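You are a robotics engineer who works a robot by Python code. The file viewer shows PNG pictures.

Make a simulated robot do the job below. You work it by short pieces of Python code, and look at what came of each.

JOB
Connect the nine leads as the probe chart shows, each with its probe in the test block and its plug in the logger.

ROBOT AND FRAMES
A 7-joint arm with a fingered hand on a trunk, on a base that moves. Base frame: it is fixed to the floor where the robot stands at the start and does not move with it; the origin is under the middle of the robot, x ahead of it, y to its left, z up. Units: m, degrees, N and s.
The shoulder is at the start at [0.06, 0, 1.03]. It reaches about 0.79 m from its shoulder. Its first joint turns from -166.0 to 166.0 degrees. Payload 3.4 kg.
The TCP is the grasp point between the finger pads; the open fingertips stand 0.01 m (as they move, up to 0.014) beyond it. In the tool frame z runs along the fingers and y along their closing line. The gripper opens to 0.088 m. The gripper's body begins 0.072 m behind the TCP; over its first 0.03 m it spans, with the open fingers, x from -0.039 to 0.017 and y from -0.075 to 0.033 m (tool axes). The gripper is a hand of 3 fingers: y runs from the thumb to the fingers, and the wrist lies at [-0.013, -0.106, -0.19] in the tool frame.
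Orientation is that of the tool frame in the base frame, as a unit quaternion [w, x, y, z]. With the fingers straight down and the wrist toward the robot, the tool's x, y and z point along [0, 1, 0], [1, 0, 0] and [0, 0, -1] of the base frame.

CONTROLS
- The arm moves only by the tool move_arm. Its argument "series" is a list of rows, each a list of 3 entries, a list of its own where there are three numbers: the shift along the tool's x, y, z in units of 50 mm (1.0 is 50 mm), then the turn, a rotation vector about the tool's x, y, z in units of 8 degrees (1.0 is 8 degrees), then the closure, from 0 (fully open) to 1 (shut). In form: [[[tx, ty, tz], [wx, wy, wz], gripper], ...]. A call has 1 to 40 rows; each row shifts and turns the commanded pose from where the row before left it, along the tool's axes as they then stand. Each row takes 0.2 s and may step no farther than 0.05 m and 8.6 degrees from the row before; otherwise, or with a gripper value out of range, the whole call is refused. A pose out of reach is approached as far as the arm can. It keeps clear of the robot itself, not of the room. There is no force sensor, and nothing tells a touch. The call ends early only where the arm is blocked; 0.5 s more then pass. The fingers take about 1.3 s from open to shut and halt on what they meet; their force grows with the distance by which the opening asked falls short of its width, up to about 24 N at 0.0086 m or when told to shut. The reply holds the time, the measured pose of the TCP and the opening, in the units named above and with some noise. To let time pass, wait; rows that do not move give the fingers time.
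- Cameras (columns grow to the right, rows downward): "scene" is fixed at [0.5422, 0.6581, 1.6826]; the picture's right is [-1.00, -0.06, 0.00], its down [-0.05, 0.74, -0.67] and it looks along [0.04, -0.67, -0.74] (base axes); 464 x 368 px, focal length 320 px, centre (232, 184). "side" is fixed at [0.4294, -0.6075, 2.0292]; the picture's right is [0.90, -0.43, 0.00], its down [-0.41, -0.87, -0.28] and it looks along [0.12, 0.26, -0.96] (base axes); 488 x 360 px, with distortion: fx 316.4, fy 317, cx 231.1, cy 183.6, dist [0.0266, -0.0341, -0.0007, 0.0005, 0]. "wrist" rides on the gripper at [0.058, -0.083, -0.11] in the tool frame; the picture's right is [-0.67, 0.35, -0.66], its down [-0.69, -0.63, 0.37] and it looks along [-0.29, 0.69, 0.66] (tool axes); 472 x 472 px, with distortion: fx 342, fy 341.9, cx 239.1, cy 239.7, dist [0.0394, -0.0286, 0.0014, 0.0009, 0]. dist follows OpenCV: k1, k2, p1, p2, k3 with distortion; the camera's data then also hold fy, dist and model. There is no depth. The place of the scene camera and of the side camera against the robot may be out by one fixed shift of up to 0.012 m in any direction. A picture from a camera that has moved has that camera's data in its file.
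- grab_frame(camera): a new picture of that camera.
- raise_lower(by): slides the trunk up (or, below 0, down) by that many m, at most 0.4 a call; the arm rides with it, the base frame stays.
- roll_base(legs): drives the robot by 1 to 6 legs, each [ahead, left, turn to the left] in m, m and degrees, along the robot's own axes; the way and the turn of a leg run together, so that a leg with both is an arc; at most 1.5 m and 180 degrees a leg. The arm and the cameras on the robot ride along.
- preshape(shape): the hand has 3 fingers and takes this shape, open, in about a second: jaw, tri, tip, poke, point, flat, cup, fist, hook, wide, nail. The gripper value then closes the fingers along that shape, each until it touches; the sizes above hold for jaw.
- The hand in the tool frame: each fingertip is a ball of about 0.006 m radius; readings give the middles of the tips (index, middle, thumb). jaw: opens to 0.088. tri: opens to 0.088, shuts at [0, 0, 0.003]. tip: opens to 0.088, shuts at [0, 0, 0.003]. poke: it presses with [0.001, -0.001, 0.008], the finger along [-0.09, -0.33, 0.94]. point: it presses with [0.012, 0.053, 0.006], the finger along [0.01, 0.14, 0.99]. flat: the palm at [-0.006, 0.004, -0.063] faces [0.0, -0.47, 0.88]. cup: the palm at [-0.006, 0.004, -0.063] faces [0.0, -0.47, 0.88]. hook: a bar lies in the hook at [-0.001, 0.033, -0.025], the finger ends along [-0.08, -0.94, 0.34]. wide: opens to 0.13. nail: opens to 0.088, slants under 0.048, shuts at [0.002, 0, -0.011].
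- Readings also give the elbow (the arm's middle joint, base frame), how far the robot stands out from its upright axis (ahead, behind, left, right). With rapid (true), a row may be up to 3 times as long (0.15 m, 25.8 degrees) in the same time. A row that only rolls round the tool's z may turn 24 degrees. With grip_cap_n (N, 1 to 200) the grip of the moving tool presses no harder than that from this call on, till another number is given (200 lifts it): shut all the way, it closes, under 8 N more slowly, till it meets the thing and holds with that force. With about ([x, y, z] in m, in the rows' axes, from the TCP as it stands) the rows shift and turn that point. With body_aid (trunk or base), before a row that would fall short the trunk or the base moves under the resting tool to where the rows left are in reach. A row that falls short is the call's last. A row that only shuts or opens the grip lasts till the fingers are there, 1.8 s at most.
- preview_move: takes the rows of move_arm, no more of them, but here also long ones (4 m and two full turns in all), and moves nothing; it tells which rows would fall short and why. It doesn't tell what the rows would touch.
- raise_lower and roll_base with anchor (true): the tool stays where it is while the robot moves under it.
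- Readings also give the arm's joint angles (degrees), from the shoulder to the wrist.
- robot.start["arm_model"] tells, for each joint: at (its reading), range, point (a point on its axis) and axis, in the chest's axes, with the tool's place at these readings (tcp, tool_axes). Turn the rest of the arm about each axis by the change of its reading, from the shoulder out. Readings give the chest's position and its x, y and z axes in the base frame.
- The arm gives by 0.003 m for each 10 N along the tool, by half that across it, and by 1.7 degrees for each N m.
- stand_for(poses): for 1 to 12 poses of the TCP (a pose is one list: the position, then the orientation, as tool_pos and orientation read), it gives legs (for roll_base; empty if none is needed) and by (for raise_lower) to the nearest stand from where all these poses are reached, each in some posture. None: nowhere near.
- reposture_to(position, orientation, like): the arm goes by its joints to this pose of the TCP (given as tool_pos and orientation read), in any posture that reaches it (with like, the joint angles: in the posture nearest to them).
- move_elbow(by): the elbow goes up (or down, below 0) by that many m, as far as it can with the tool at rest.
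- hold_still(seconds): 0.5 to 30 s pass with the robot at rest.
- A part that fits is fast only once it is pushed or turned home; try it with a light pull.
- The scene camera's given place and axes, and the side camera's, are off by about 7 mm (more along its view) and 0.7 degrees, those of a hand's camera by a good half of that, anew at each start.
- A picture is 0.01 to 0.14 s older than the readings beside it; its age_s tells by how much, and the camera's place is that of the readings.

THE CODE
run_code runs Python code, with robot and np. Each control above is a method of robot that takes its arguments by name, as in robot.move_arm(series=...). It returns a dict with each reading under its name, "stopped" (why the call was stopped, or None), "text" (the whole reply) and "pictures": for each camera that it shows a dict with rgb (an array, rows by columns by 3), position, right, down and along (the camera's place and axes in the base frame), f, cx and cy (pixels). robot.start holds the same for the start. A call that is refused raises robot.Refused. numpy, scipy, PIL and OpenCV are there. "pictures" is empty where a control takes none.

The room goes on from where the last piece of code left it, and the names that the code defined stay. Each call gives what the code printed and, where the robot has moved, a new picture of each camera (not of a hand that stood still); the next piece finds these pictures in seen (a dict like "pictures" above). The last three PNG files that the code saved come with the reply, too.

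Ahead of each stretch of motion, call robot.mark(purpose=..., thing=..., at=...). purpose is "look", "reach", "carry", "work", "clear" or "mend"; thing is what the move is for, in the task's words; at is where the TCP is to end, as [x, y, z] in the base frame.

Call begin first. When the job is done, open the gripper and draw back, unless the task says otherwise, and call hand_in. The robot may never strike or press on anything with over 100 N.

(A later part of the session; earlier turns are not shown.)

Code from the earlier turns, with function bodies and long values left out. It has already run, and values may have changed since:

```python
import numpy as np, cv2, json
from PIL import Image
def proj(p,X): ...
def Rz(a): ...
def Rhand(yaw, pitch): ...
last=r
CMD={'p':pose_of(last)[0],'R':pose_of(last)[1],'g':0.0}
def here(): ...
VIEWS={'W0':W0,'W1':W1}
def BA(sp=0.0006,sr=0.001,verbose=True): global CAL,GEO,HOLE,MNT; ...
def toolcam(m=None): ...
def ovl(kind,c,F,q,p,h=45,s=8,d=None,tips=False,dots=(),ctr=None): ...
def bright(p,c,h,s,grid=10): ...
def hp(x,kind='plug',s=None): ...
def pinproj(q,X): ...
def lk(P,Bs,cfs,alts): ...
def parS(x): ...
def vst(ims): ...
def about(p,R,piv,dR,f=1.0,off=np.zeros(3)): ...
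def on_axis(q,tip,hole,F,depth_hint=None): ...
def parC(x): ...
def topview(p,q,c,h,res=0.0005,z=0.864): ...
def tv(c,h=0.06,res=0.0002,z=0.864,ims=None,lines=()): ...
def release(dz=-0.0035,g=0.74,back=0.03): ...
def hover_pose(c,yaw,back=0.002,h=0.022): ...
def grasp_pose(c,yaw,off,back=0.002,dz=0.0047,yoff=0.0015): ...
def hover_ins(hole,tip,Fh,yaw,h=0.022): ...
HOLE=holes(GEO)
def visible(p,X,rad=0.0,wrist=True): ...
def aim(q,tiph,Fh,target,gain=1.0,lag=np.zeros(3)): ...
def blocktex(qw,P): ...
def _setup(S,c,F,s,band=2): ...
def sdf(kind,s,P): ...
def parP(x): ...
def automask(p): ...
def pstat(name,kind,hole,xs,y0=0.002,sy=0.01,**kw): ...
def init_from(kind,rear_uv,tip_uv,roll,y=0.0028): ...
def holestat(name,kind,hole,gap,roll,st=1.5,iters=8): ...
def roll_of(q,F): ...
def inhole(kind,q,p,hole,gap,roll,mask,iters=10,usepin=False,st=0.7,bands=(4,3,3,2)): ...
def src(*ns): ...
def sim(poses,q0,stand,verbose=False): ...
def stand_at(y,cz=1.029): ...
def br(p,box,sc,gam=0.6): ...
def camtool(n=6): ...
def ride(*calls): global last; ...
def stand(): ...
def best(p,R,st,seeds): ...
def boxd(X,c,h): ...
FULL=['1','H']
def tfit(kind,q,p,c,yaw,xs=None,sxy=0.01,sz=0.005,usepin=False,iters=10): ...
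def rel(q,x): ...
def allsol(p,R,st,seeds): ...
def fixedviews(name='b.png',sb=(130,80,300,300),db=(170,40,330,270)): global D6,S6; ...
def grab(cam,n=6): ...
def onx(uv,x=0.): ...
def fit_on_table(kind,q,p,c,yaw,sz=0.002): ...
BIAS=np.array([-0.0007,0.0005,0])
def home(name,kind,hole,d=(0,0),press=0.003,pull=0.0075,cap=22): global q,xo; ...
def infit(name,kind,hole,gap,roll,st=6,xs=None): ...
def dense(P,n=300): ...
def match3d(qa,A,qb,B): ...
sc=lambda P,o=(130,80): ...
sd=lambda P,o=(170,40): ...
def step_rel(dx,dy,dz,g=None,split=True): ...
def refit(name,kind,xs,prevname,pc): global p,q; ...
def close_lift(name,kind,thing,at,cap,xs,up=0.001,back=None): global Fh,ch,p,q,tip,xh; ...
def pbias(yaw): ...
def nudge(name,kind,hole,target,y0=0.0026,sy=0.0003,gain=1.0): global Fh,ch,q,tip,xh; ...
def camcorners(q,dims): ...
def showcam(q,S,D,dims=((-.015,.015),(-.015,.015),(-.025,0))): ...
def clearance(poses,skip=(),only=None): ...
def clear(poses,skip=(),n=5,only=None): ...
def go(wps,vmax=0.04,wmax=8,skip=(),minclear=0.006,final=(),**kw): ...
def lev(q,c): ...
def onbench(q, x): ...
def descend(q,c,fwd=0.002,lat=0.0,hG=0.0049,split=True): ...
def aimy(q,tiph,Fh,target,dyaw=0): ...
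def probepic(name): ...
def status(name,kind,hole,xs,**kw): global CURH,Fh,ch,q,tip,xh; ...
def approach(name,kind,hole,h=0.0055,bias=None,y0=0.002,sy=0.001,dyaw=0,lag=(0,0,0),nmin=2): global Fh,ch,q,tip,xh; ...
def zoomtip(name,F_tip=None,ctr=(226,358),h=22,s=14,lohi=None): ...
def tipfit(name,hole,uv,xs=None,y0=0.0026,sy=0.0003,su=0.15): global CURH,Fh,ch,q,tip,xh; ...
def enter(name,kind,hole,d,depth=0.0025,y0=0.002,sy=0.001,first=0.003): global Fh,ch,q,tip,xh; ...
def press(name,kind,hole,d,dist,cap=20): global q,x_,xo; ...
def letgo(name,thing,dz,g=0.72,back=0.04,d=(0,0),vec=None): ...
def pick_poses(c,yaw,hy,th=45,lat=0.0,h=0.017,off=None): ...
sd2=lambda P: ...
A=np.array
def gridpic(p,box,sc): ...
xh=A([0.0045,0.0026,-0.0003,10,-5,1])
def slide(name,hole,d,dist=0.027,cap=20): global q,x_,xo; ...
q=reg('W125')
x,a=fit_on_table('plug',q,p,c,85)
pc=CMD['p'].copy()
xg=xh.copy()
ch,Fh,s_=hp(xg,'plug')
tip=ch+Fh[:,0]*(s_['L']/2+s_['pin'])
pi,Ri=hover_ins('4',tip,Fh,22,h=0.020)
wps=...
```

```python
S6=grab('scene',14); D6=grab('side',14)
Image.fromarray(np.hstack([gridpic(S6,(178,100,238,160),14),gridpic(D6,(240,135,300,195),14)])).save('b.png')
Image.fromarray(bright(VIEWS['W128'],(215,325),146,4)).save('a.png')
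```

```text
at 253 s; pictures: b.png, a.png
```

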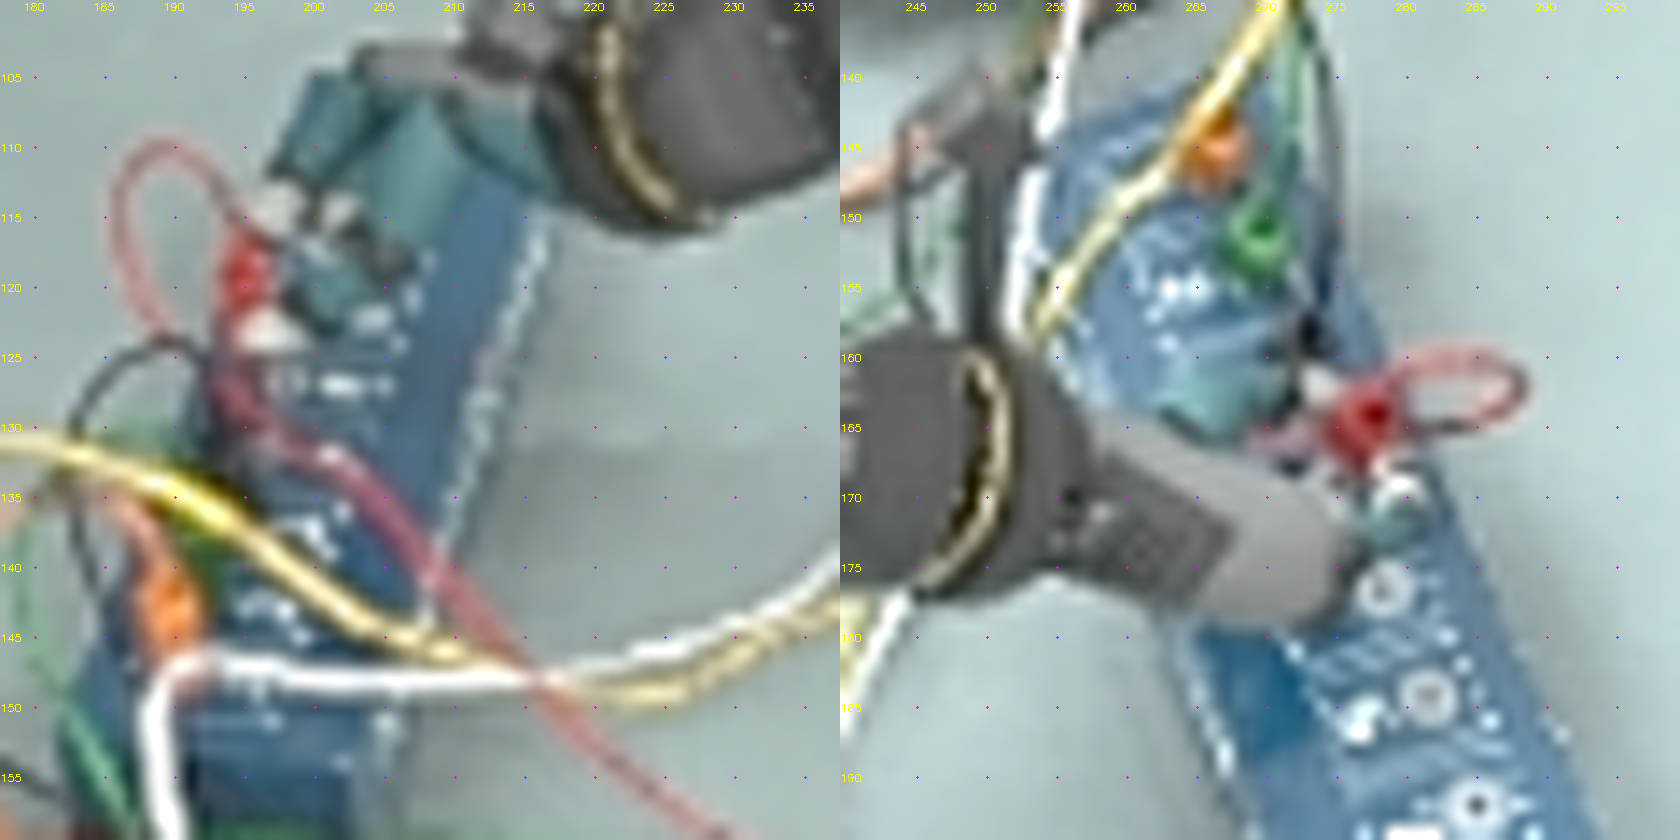

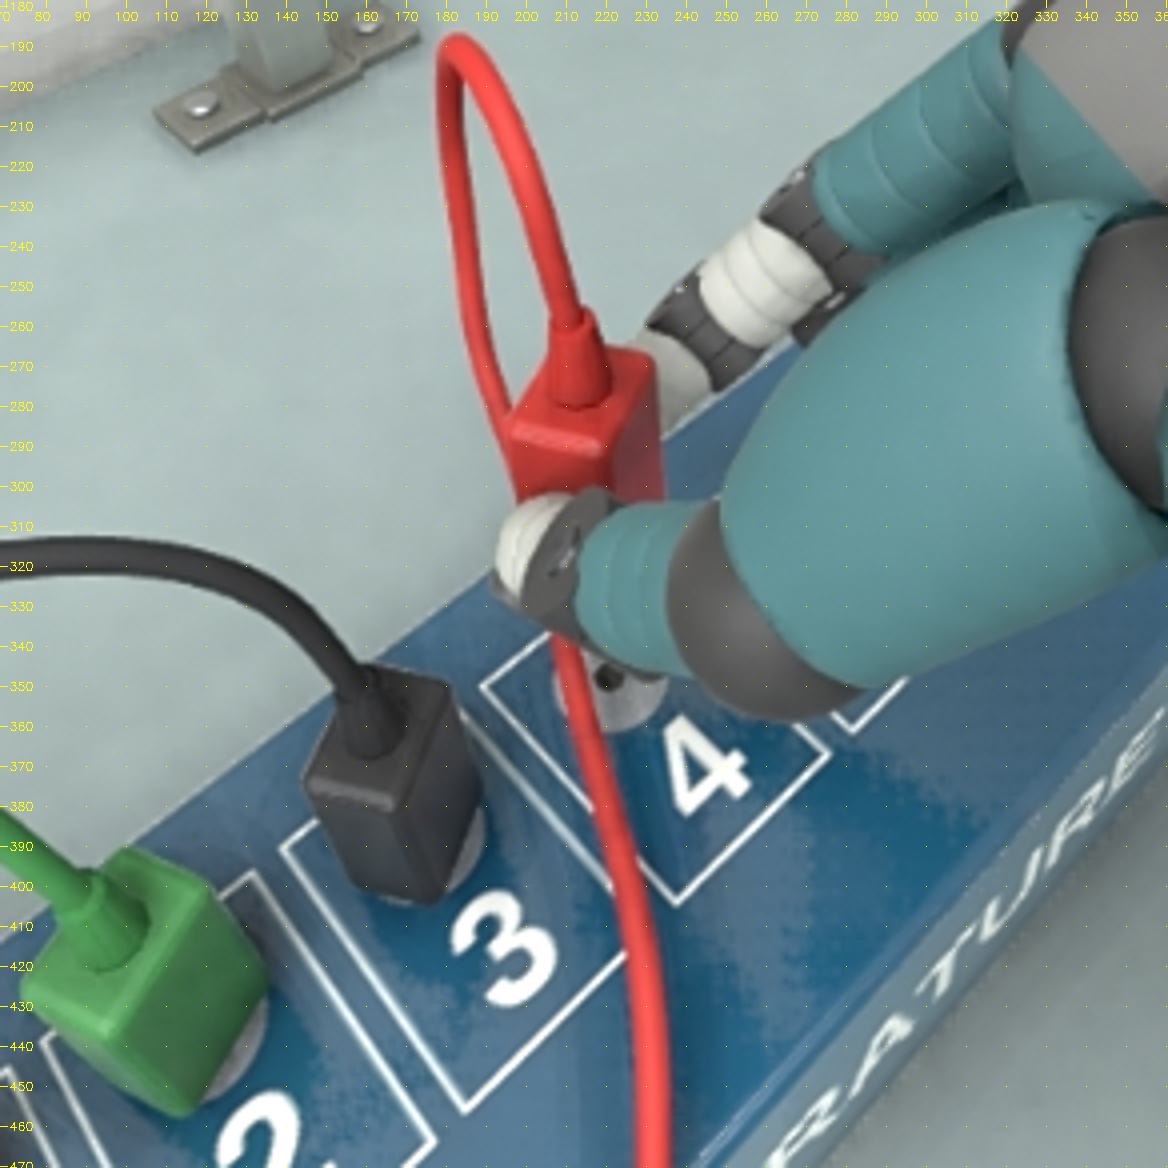

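```python
Wp=[(183,189),(180,210),(183,240),(188,268),(195,288),(209,338),(214,360),(221,385),(227,410),(231,435),(232,468)]
Sp=A([(189.5,109.8),(186.8,112),(186,116),(187,120),(189.5,124),(192,127),(195,129.3),(198,131.5),(201.5,133.5),(205,136.5),(209,141),(213,145.5),(217,149.5)])
print([ [((np.array(t)-HOLE['4'])*1000).round(0).tolist() for t in o] for o in match3d(CAL['W128'],Wp,CAL['S'],Sp)])
Dp=A([(285,159.8),(288,161.5),(287,164),(284,165),(280,165.2),(274,165.6),(269,166)])
print([ [((np.array(t)-HOLE['4'])*1000).round(0).tolist() for t in o] for o in match3d(CAL['W128'],Wp[:8],CAL['D'],Dp)])
print(proj(CAL['S'],q['tp']+q['tR']@ch),proj(CAL['D'],q['tp']+q['tR']@ch),proj(CAL['S'],HOLE['4']), (q['tp']+q['tR']@ch-HOLE['4'])*1000)
```

```text
[[[17.0, -7.0, 95.0]], [[33.0, -14.0, 73.0]], [[35.0, -13.0, 53.0]], [[29.0, -8.0, 39.0]], [[23.0, -6.0, 29.0]], [[2.0, 6.0, 15.0]], [[-7.0, 12.0, 12.0]], [[-18.0, 18.0, 10.0]], [[-28.0, 24.0, 8.0]], [[-35.0, 30.0, 6.0]], [[-44.0, 38.0, 3.0]]]
[[[29.0, -15.0, 86.0]], [[33.0, -14.0, 73.0]], [[36.0, -13.0, 52.0]], [[33.0, -11.0, 34.0]], [[22.0, -6.0, 29.0]], [[-0.0, 7.0, 19.0]], [[-8.0, 12.0, 13.0]], [[-17.0, 18.0, 8.0]]]
[[195.4741 121.7385]] [[276.4618 164.8647]] [[196.0523 131.7353]] [-2.0123 -0.7522 47.2429]
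at 253 s; pictures: none, as the robot has not moved
```

```python
pa,Ra=aimy(q,tip,Fh,HOLE['4']+[0.010,0.003,0.005],dyaw=23); p0,R0,_=here()
pm=pa+[0,0,0.012]
go([(pm,Ra,1),(pa,Ra,1)],vmax=0.008,wmax=6,minclear=0.002,final=[(pa+[-0.01,-0.003,-0.021],Ra,1)])
status('W129','plug','4',xh,y0=0.002,sy=0.001)
S6=grab('scene',14); D6=grab('side',14)
Image.fromarray(np.hstack([gridpic(S6,(178,100,238,160),14),gridpic(D6,(240,135,300,195),14)])).save('b.png')
Image.fromarray(bright(VIEWS['W129'],(215,325),146,4)).save('c.png')
```

```text
clear mm: [(13, 'tcp', '3', 6), (18, 'thumb2', '3', 6), (31, 'tcp', 'logger', 6), (39, 'thumb2', 'logger', 6), (40, 'thumb', '3', 6)]
clear mm: [(18, 'thumb2', 'logger', 0), (21, 'thumb2', '3', 0), (25, 'mid', 'logger', 0), (26, 'mid2', 'logger', 0), (31, 'thumb', 'logger', 0)]
[7 rows] t=254.8 stop=None pos=[ 0.7628 -0.3182  0.9461] err_mm=[ 1.8 -1.5 -1.3] err_deg=[ 0.11  0.46 -0.18] gap=0.0155 J=[7.4, 66.4, -50.7, 76.0, -57.5, -59.1, 133.1] cz=1.1014
W129 cam in tool [ 0.0581 -0.0824 -0.1062] rot diff [ 0.25  0.08 -0.02]
 tp-cmd [ 3.  -2.2 -1.9]
mm [-2.4 -0.9 -0.1] deg [-0.6 -3.1 -3.1] sd [0.4 0.3 0.2] [0.5 0.3 0.5] rms 1.6 tip [25.6 -2.4  1.4]
  W129 tip-hole [9.2 4.8 9.2] axis [-0.009  0.001 -1.   ] sight line meets top at [15.7  2.9] thumb (array([-1,  2]), 0.94)
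at 255 s; pictures: scene, wrist, side, a.png, b.png, c.png
```

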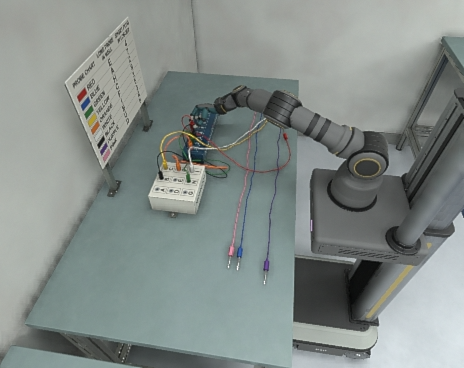

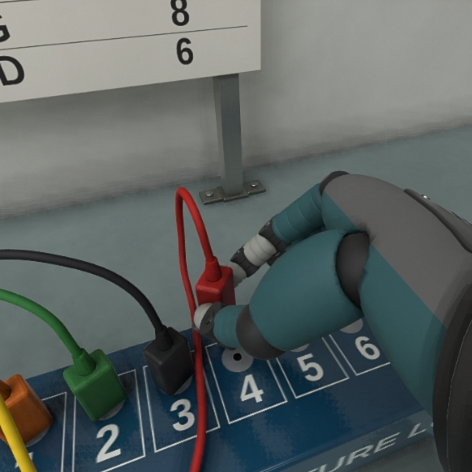

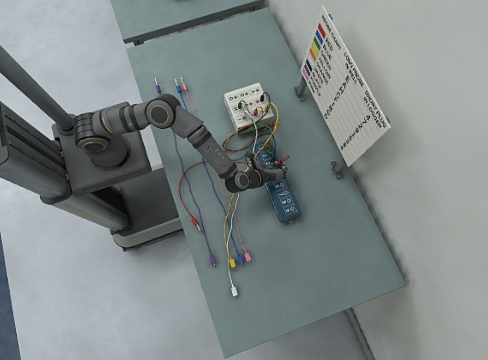

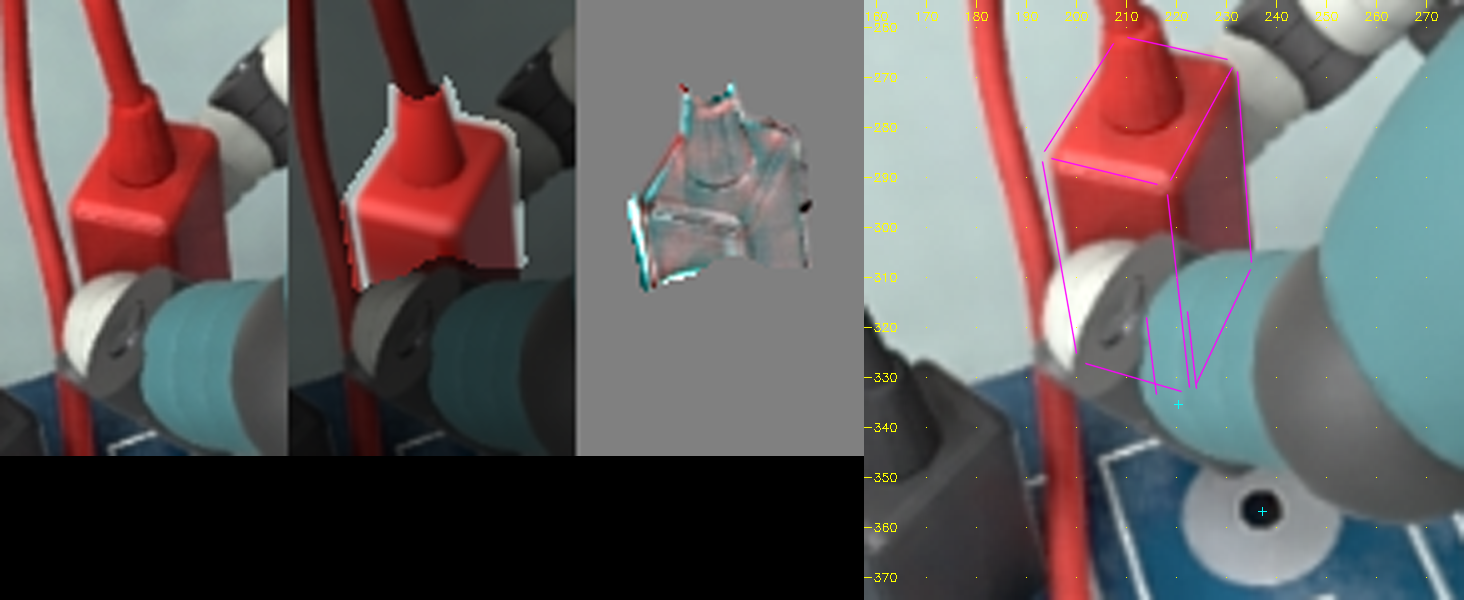

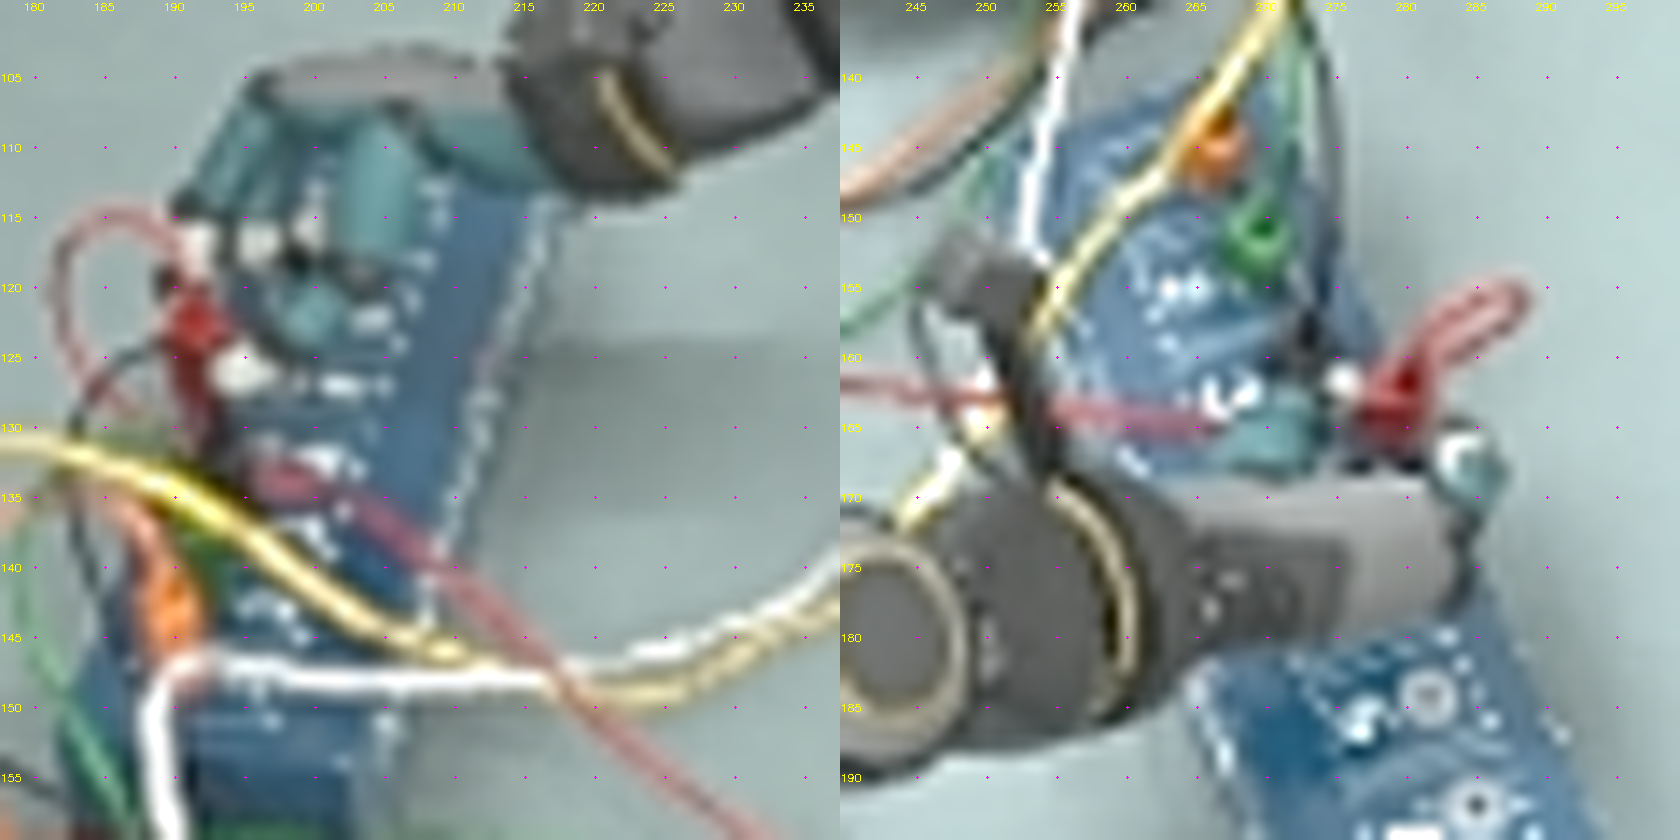

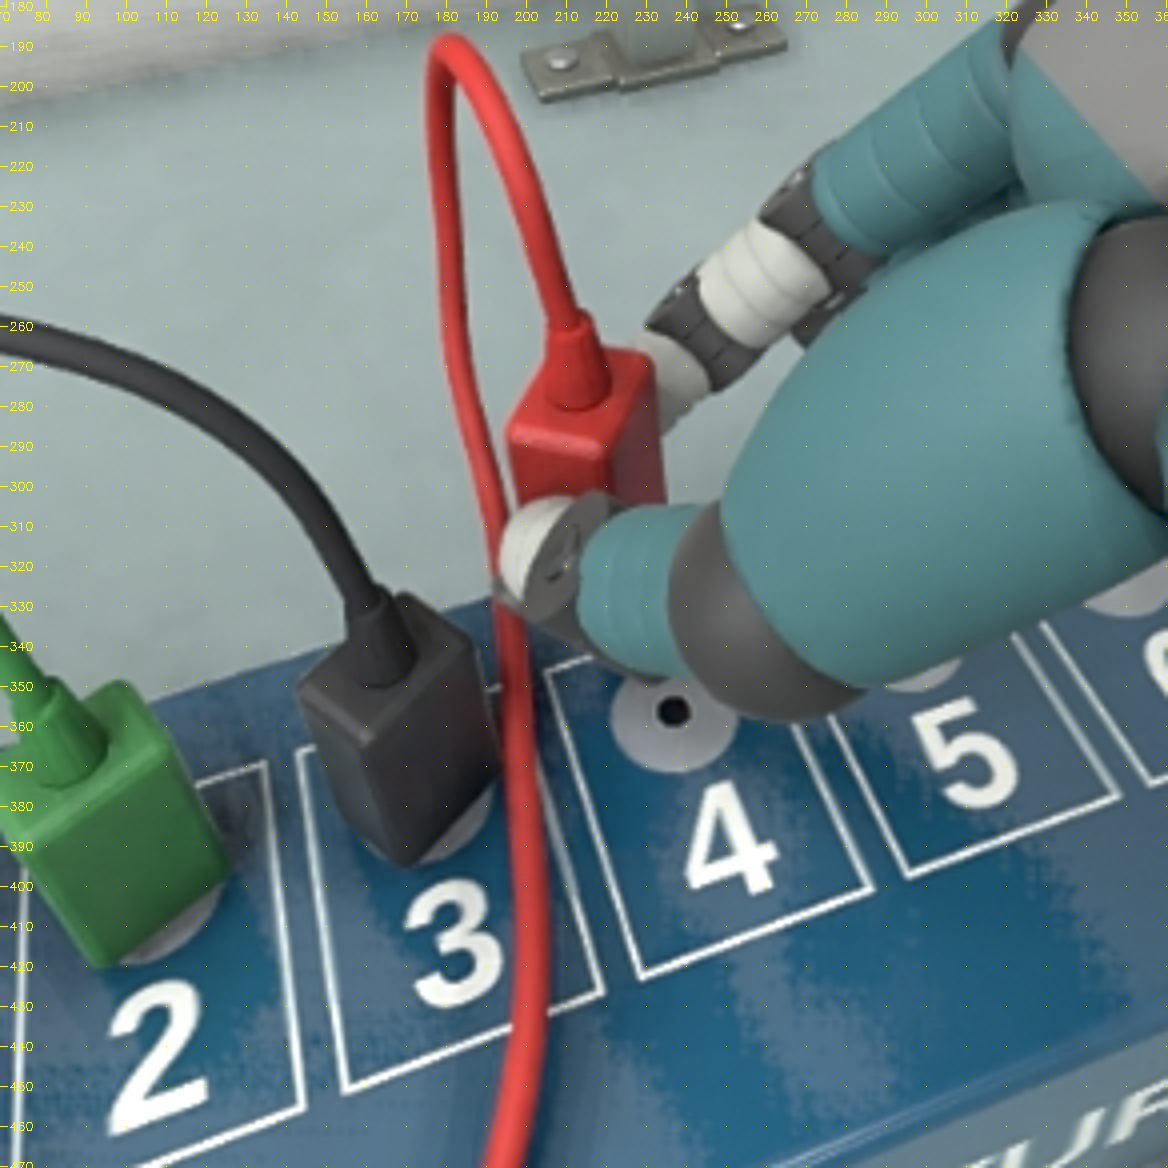

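```python
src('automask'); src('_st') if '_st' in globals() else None
m=automask(VIEWS['W129']); print(type(m),getattr(m,'shape',None),getattr(m,'dtype',None),m[320,230],m[280,210])
```

```text
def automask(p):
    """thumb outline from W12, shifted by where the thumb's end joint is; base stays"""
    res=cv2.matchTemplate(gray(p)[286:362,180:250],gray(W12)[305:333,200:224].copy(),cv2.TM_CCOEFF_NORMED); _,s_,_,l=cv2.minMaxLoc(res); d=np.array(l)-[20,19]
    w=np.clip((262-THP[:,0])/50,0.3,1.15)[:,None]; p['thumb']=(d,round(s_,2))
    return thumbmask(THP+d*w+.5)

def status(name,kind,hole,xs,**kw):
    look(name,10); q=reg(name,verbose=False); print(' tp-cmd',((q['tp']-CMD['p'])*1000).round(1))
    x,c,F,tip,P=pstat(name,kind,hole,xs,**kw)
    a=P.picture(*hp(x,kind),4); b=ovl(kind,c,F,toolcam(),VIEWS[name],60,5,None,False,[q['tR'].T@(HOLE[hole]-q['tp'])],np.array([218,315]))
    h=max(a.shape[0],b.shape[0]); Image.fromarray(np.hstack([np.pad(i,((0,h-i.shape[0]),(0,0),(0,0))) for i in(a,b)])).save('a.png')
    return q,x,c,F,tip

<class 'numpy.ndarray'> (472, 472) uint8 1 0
at 255 s; pictures: none, as the robot has not moved
```

```python
_am=automask; POLY=[]
def automask(p):
    m=_am(p).copy()
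    for P_ in POLY: cv2.fillPoly(m,[np.round(A(P_)).astype(np.int32)],1)
    return m
def restat(name,kind,hole,xs,**kw):
    global q,xh,ch,Fh,tip
    q=CAL[name]; xh,ch,Fh,tip,P=pstat(name,kind,hole,xs,**kw)
    a=P.picture(*hp(xh,kind),4); b=ovl(kind,ch,Fh,toolcam(),VIEWS[name],60,5,None,False,[q['tR'].T@(HOLE[hole]-q['tp'])],np.array([218,315]))
    h=max(a.shape[0],b.shape[0]); Image.fromarray(np.hstack([np.pad(i,((0,h-i.shape[0]),(0,0),(0,0))) for i in(a,b)])).save('a.png')
POLY[:]=[[(170,250),(188,250),(192,285),(195,305),(196,330),(180,330)]]
restat('W129','plug','4',A([0.001,0.0018,-0.001,0,-2.5,-1]),y0=0.0018,sy=0.0004)
```

```text
mm [ 0.7  1.8 -1.1] deg [-2.  -3.8 -3.1] sd [0.3 0.3 0.1] [0.5 0.3 0.5] rms 1.39 tip [28.6  0.3  0.8]
  W129 tip-hole [11.8  3.4  6.3] axis [-0.019 -0.01  -1.   ] sight line meets top at [16.2  2. ] thumb (array([-1,  2]), 0.94)
at 255 s; pictures: a.png
```

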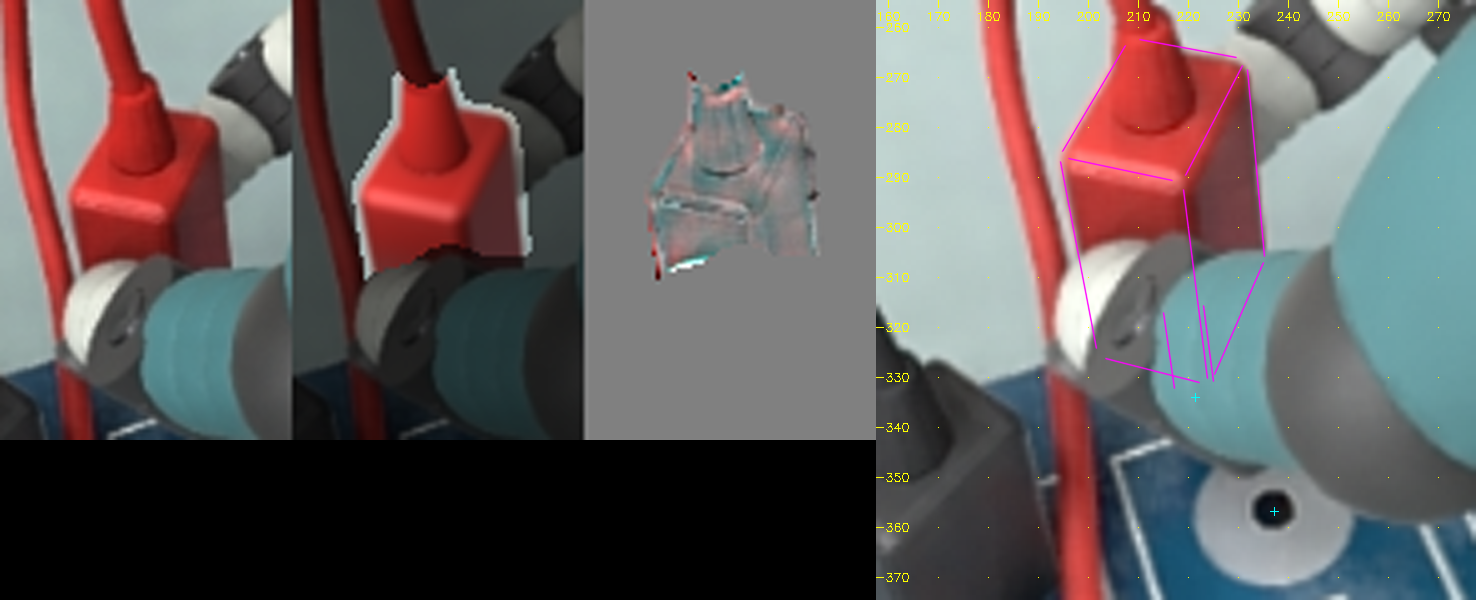

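```python
def bias_plug(yaw): return Rz(yaw-22)@BIAS
approach('W130','plug','4',h=0.0045,bias=bias_plug(45),y0=0.0018,sy=0.0005)
Image.fromarray(bright(VIEWS['W130'],(215,325),100,5)).save('c.png')
```

```text
[2 rows] t=255.7 stop=None pos=[ 0.7508 -0.3212  0.9439] err_mm=[ 3.  -1.1 -1.6] err_deg=[ 0.21  0.3  -0.19] gap=0.0155 J=[8.3, 65.5, -50.1, 78.9, -56.2, -61.3, 130.3] cz=1.1014
W130 cam in tool [ 0.0577 -0.0827 -0.1096] rot diff [ 0.12 -0.   -0.07]
 tp-cmd [ 2.6 -1.9 -1.8]
mm [ 0.8  1.9 -1.2] deg [-1.8 -3.4 -2.9] sd [0.4 0.3 0.2] [0.5 0.3 0.5] rms 1.34 tip [28.8  0.5  0.5]
  W130 tip-hole [-0.8  0.7  4.5] axis [ 0.009  0.006 -1.   ] sight line meets top at [ 2.4 -0.2] thumb (array([-1,  2]), 0.94)
at 256 s; pictures: scene, wrist, side, a.png, c.png
```

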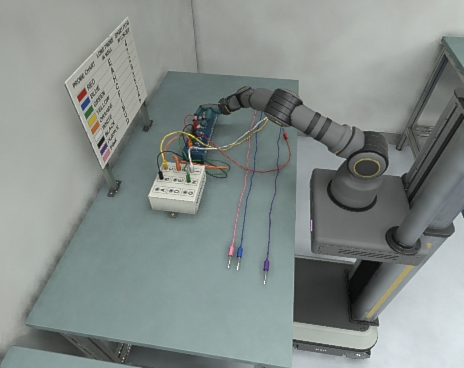

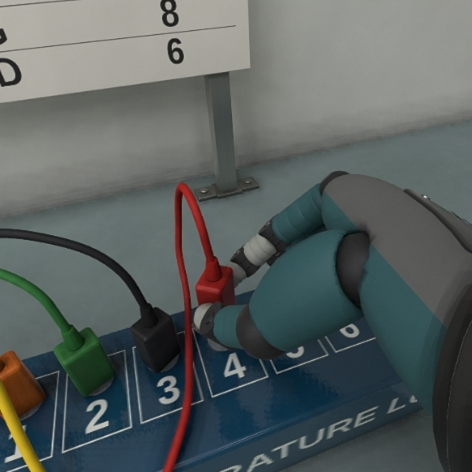

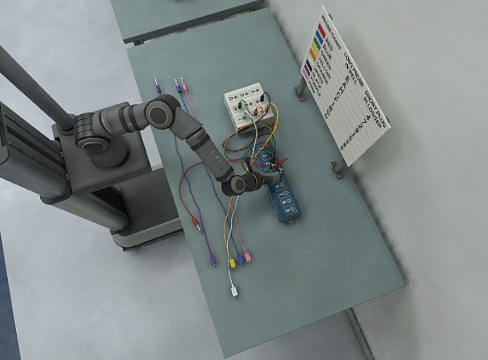

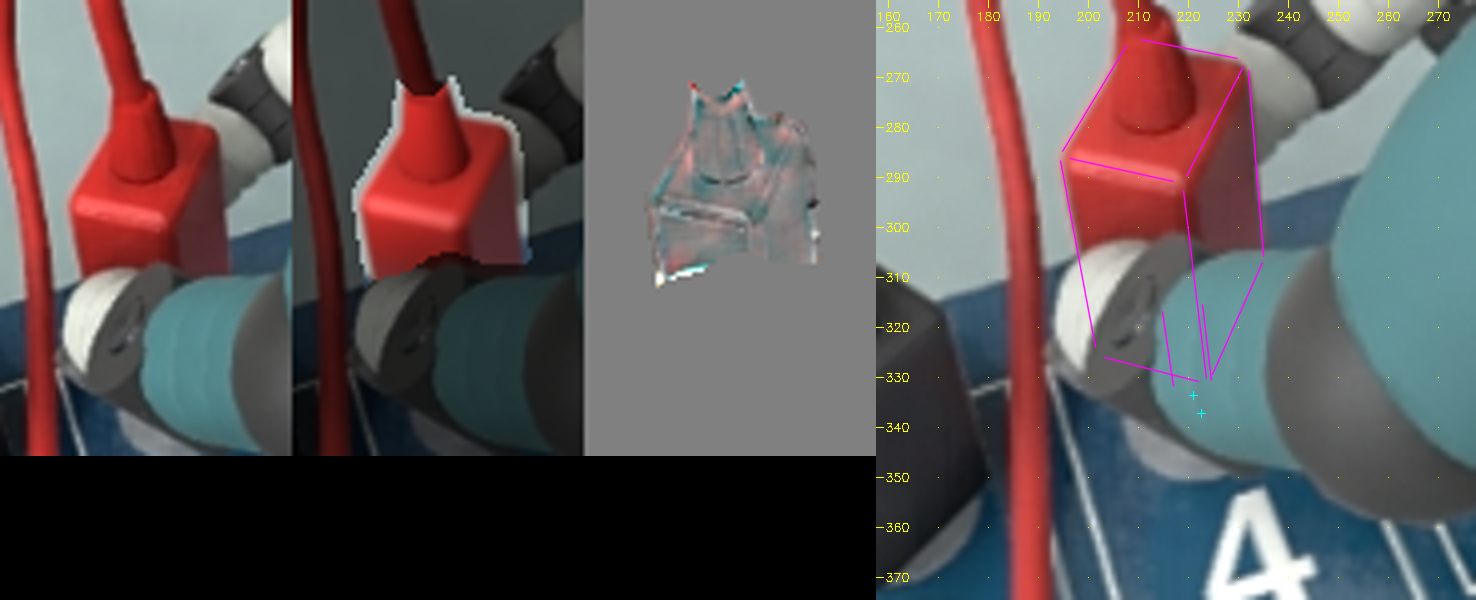

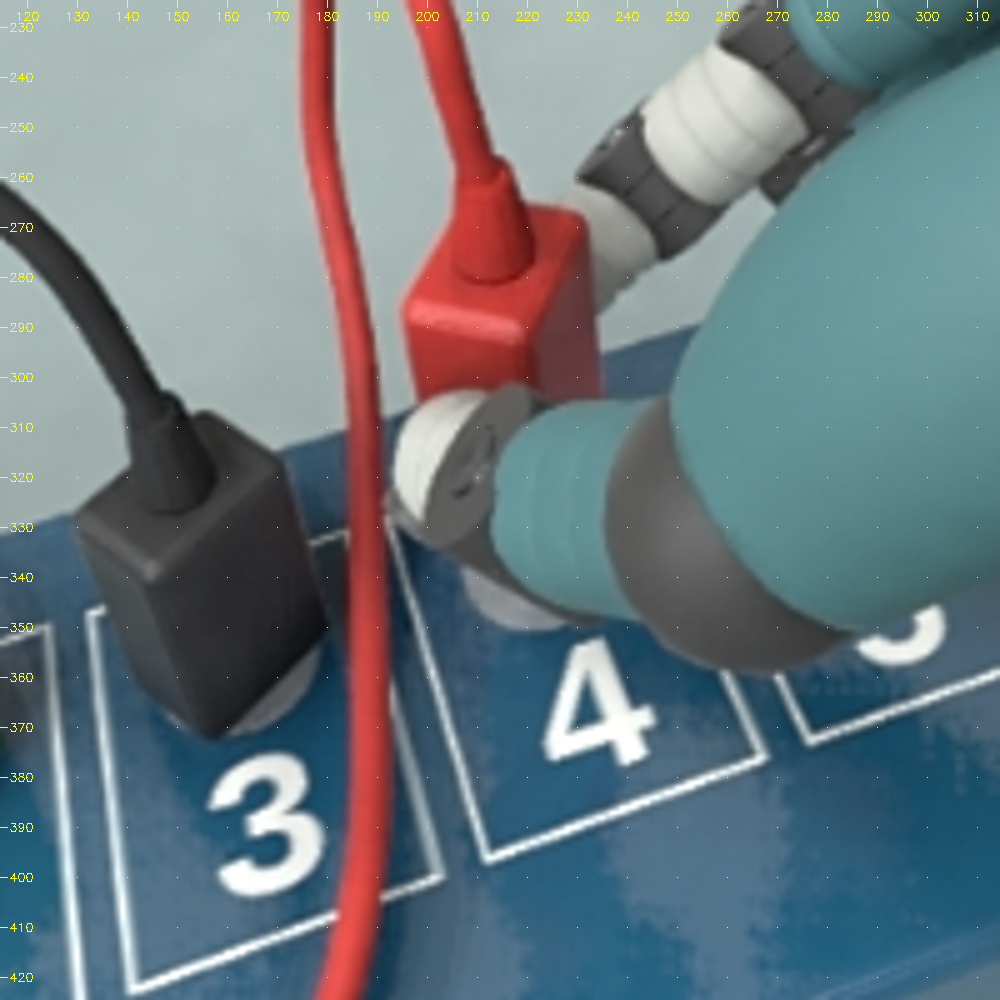

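```python
POLY[:]=[]
robot.mark(purpose='work',thing='red plug into socket 4',at=list(CMD['p']+[0,0,-0.02]))
enter('W131','plug','4',(0.0,-0.0003),depth=0.0035,y0=0.0018,sy=0.0005)
```

```text
[3 rows] t=256.9 stop=None pos=[ 0.7499 -0.321   0.936 ] err_mm=[ 2.1 -0.6 -1.5] err_deg=[ 0.21  0.3  -0.19] gap=0.0156 J=[8.8, 66.5, -49.4, 78.4, -55.5, -61.2, 129.5] cz=1.1014
W131 cam in tool [ 0.0568 -0.0823 -0.1105] rot diff [0.08 0.06 0.05]
 tp-cmd [ 2.  -2.1 -1.9]
mm [ 0.5  2.  -1. ] deg [-3.4 -1.9 -3.4] sd [0.4 0.3 0.2] [0.4 0.3 0.5] rms 1.33 tip [28.5  0.3 -0.1]
  W131 tip-hole [-1.2  0.7 -3.2] axis [ 0.02   0.03  -0.999] sight line meets top at [-3.6  1.3] thumb (array([0, 3]), 0.94)
at 257 s; pictures: scene, wrist, side, a.png
```

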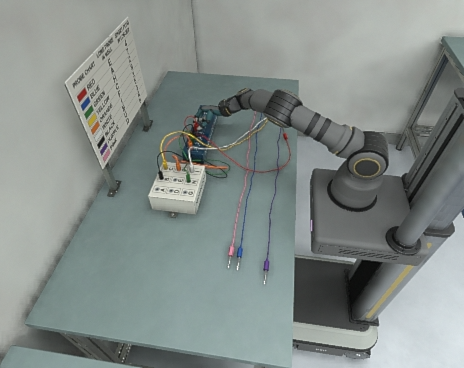

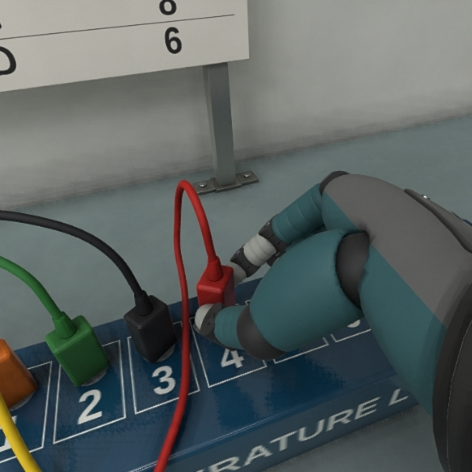

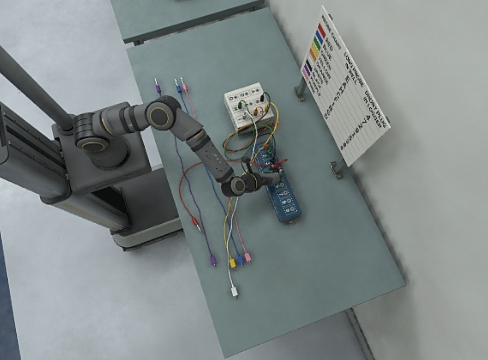

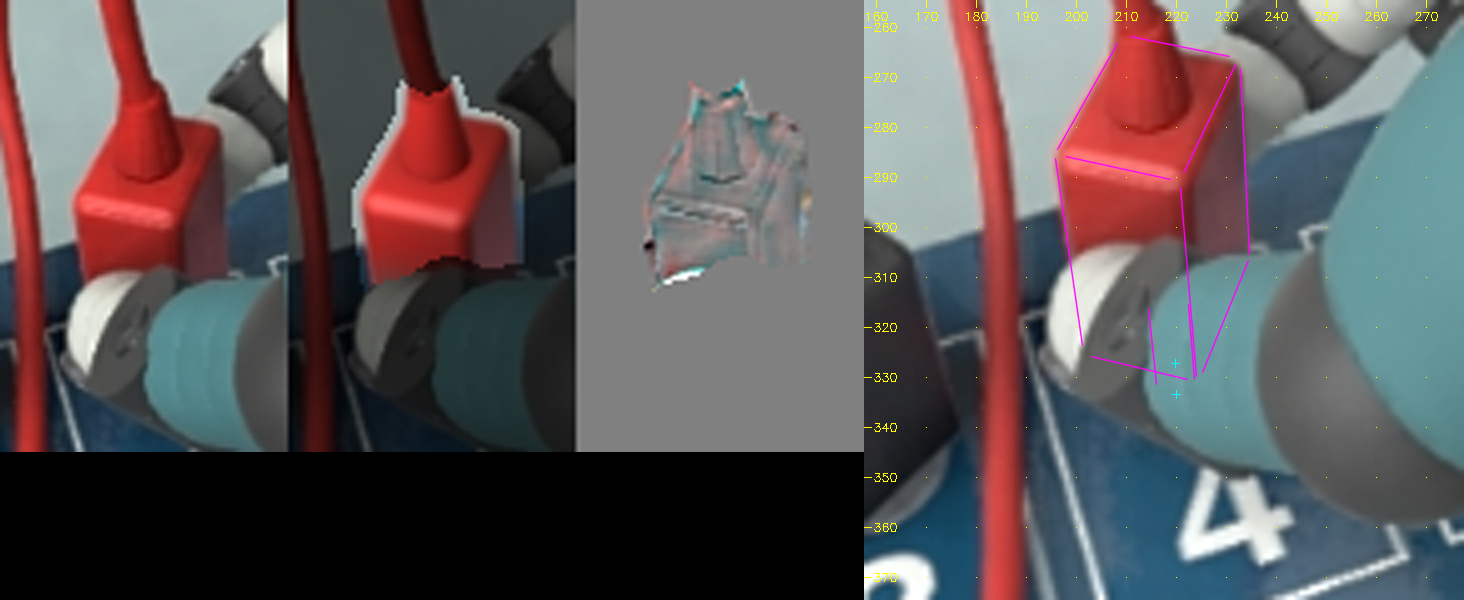

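```python
xo=A([0,0,0.003,roll_of(q,Fh),0,0.]); press('W132','plug','4',(0.0006,0.0024),dist=0.0108+0.004,cap=24)
```

```text
[3 rows] t=258.2 stop=None pos=[ 0.7489 -0.3203  0.9251] err_mm=[ 0.5 -2.3  2.4] err_deg=[ 0.08 -0.03 -0.18] gap=0.0135 J=[9.2, 67.6, -48.3, 78.4, -54.0, -60.9, 127.7] cz=1.1004
W132 cam in tool [ 0.0571 -0.082  -0.1076] rot diff [0.08 0.12 0.07]
 tp-cmd [ 1.3 -3.2  2. ]
  try 1.0 1.33  try 1.0 1.34
 in hole: lateral [-0.1  0.3] gap mm 1.0 +- 0.3 roll,tilt [-130.3   -1.1   -0.8] rms 1.33 centre in F0 [-0.5  3.5 -1.9]
 thumb (array([ 1, -2]), 0.93)
 free tilt: lat [-0.1  0.3] gap 1.5 ang [-130.3   -1.2   -1.2] sd [0.4 0.2 0.5] rms 1.33 centre off axis [-0.6  0.7] in F0 [-1.   3.2 -1.8]
at 258 s; pictures: scene, wrist, side, a.png
```

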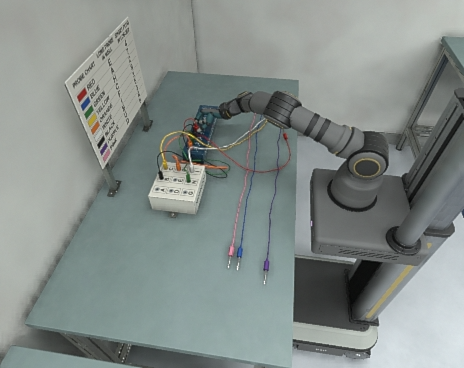

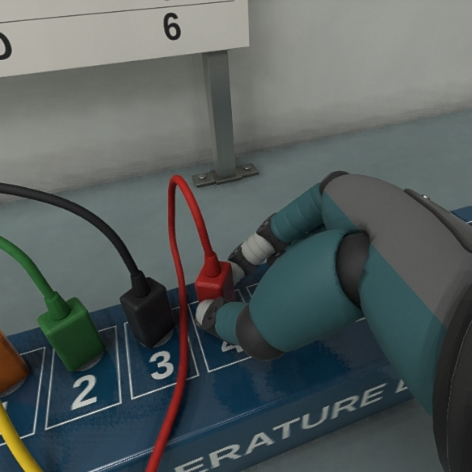

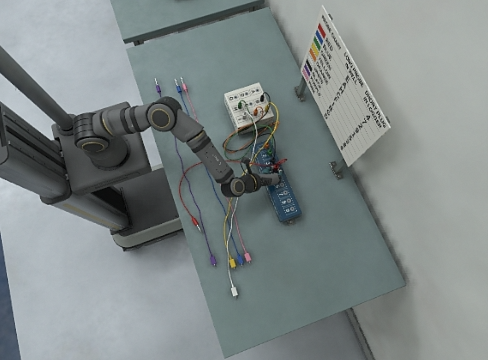

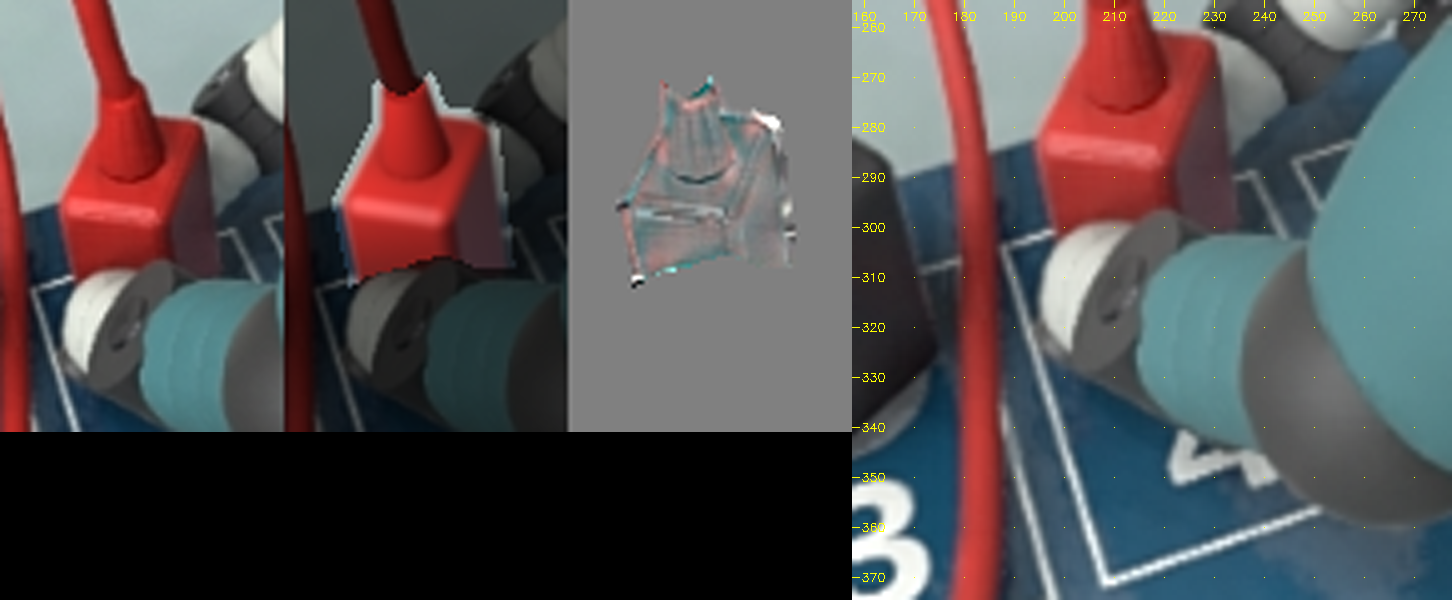

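```python
press('W133','plug','4',(0.0009,-0.0005),dist=0.0025,cap=24)
```

```text
[1 rows] t=258.6 stop=None pos=[ 0.7496 -0.3214  0.9243] err_mm=[ 0.3 -2.9  4.1] err_deg=[ 0.08 -0.03 -0.18] gap=0.0135 J=[9.3, 67.8, -48.2, 78.2, -53.9, -60.8, 127.7] cz=1.1004
W133 cam in tool [ 0.0585 -0.0833 -0.1088] rot diff [0.14 0.19 0.1 ]
 tp-cmd [ 0.6 -2.9  3.4]
  try 0.2 1.3  try 0.3 1.3
 in hole: lateral [-0.   0.3] gap mm 0.2 +- 0.3 roll,tilt [-130.3   -0.9   -0.7] rms 1.3 centre in F0 [-0.8  3.4 -1.9]
 thumb (array([ 1, -2]), 0.93)
 free tilt: lat [-0.1  0.2] gap 0.6 ang [-130.3   -0.9   -1. ] sd [0.4 0.2 0.5] rms 1.3 centre off axis [-0.5  0.6] in F0 [-1.2  3.2 -1.8]
at 259 s; pictures: scene, wrist, side, a.png
```

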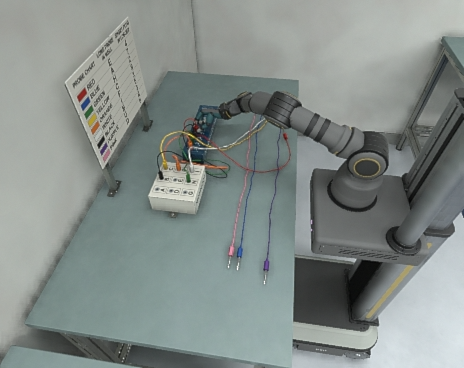

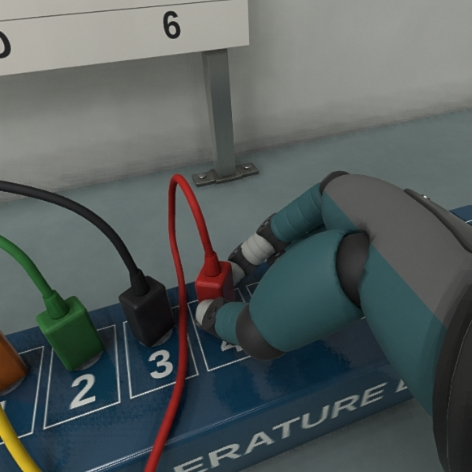

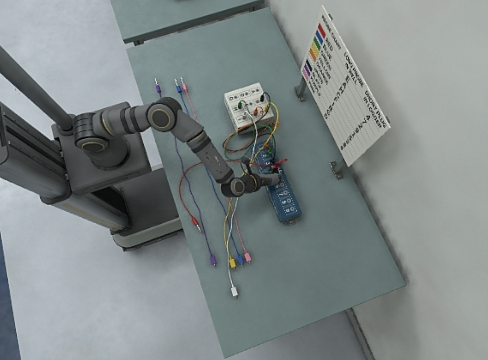

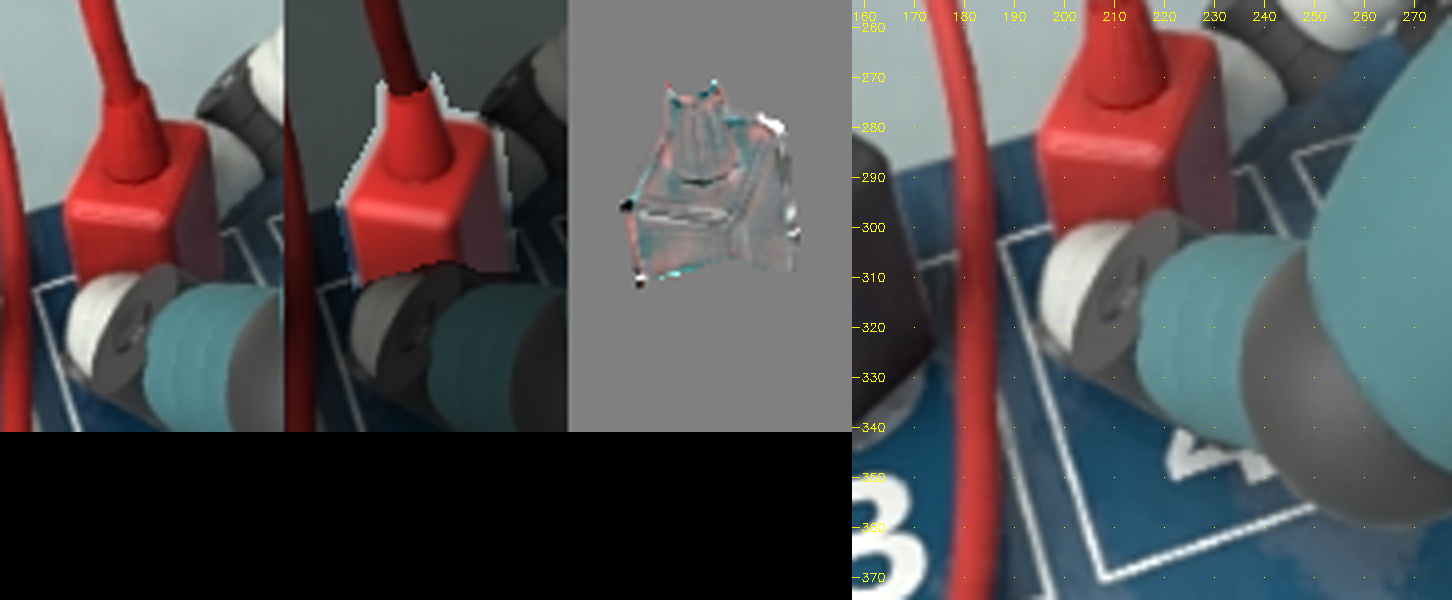

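```python
q=letgo('W134','red plug',0.007,g=0.72,vec=(-0.028,-0.028,0.05),d=(0.0,-0.0012)); FULL.append('4')
x_,c_,F_=infit('W134','plug','4',0.0,-130,st=1.0)
for h_ in '123':
    best=min((infit('W134','plug',h_,0.0,r,st=1.0) for r in ([-160] if h_!='1' else [-180])),key=lambda a:0)
u=proj(q,HOLE['4']+[0,0.02,0.012])[0]; Image.fromarray(bright(VIEWS['W134'],u,90,6)).save('a.png')
fixedviews('b.png',sb=(130,70,310,300),db=(150,80,330,310))
```

```text
[6 rows] t=261.7 stop=None pos=[ 0.7221 -0.3492  0.9751] err_mm=[ 0.8 -1.5 -2.1] err_deg=[ 0.03  0.34 -0.13] gap=0.024 J=[11.6, 62.4, -53.0, 79.0, -60.8, -65.9, 132.8] cz=1.0986
W134 cam in tool [ 0.058  -0.0833 -0.1098] rot diff [ 0.08 -0.02  0.15]
W134 reg 18 feats {} d [ 0.2 -1.4  0.1] [-0.03  0.02  0.  ] sd [0.1 0.1 0.1] tp-cmd [ 1.1 -2.5 -1.9]
 free tilt: lat [-0.3  0.2] gap 0.0 ang [-130.4    0.4    1. ] sd [0.7 0.2 0.5] rms 1.28 centre off axis [0.1 0. ] in F0 [ 53.5   0.1 -37.8]
 free tilt: lat [ 0. -0.] gap -0.9 ang [-161.     0.1    0.1] sd [1.6 0.8 0.9] rms 1.43 centre off axis [ 0.  -0.1] in F0 [  56.3  -61.4 -111.2]
 free tilt: lat [-0.1  0. ] gap 0.4 ang [-160.8   -0.7    0.7] sd [0.5 0.2 0.4] rms 1.29 centre off axis [0.2 0.3] in F0 [ 54.4 -40.9 -87.2]
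 free tilt: lat [-0.3 -0. ] gap 0.1 ang [-152.7   -0.4    0.7] sd [0.5 0.2 0.5] rms 1.09 centre off axis [-0.   0.1] in F0 [ 54.1 -20.5 -62.4]
at 262 s; pictures: scene, wrist, side, a.png, b.png
```

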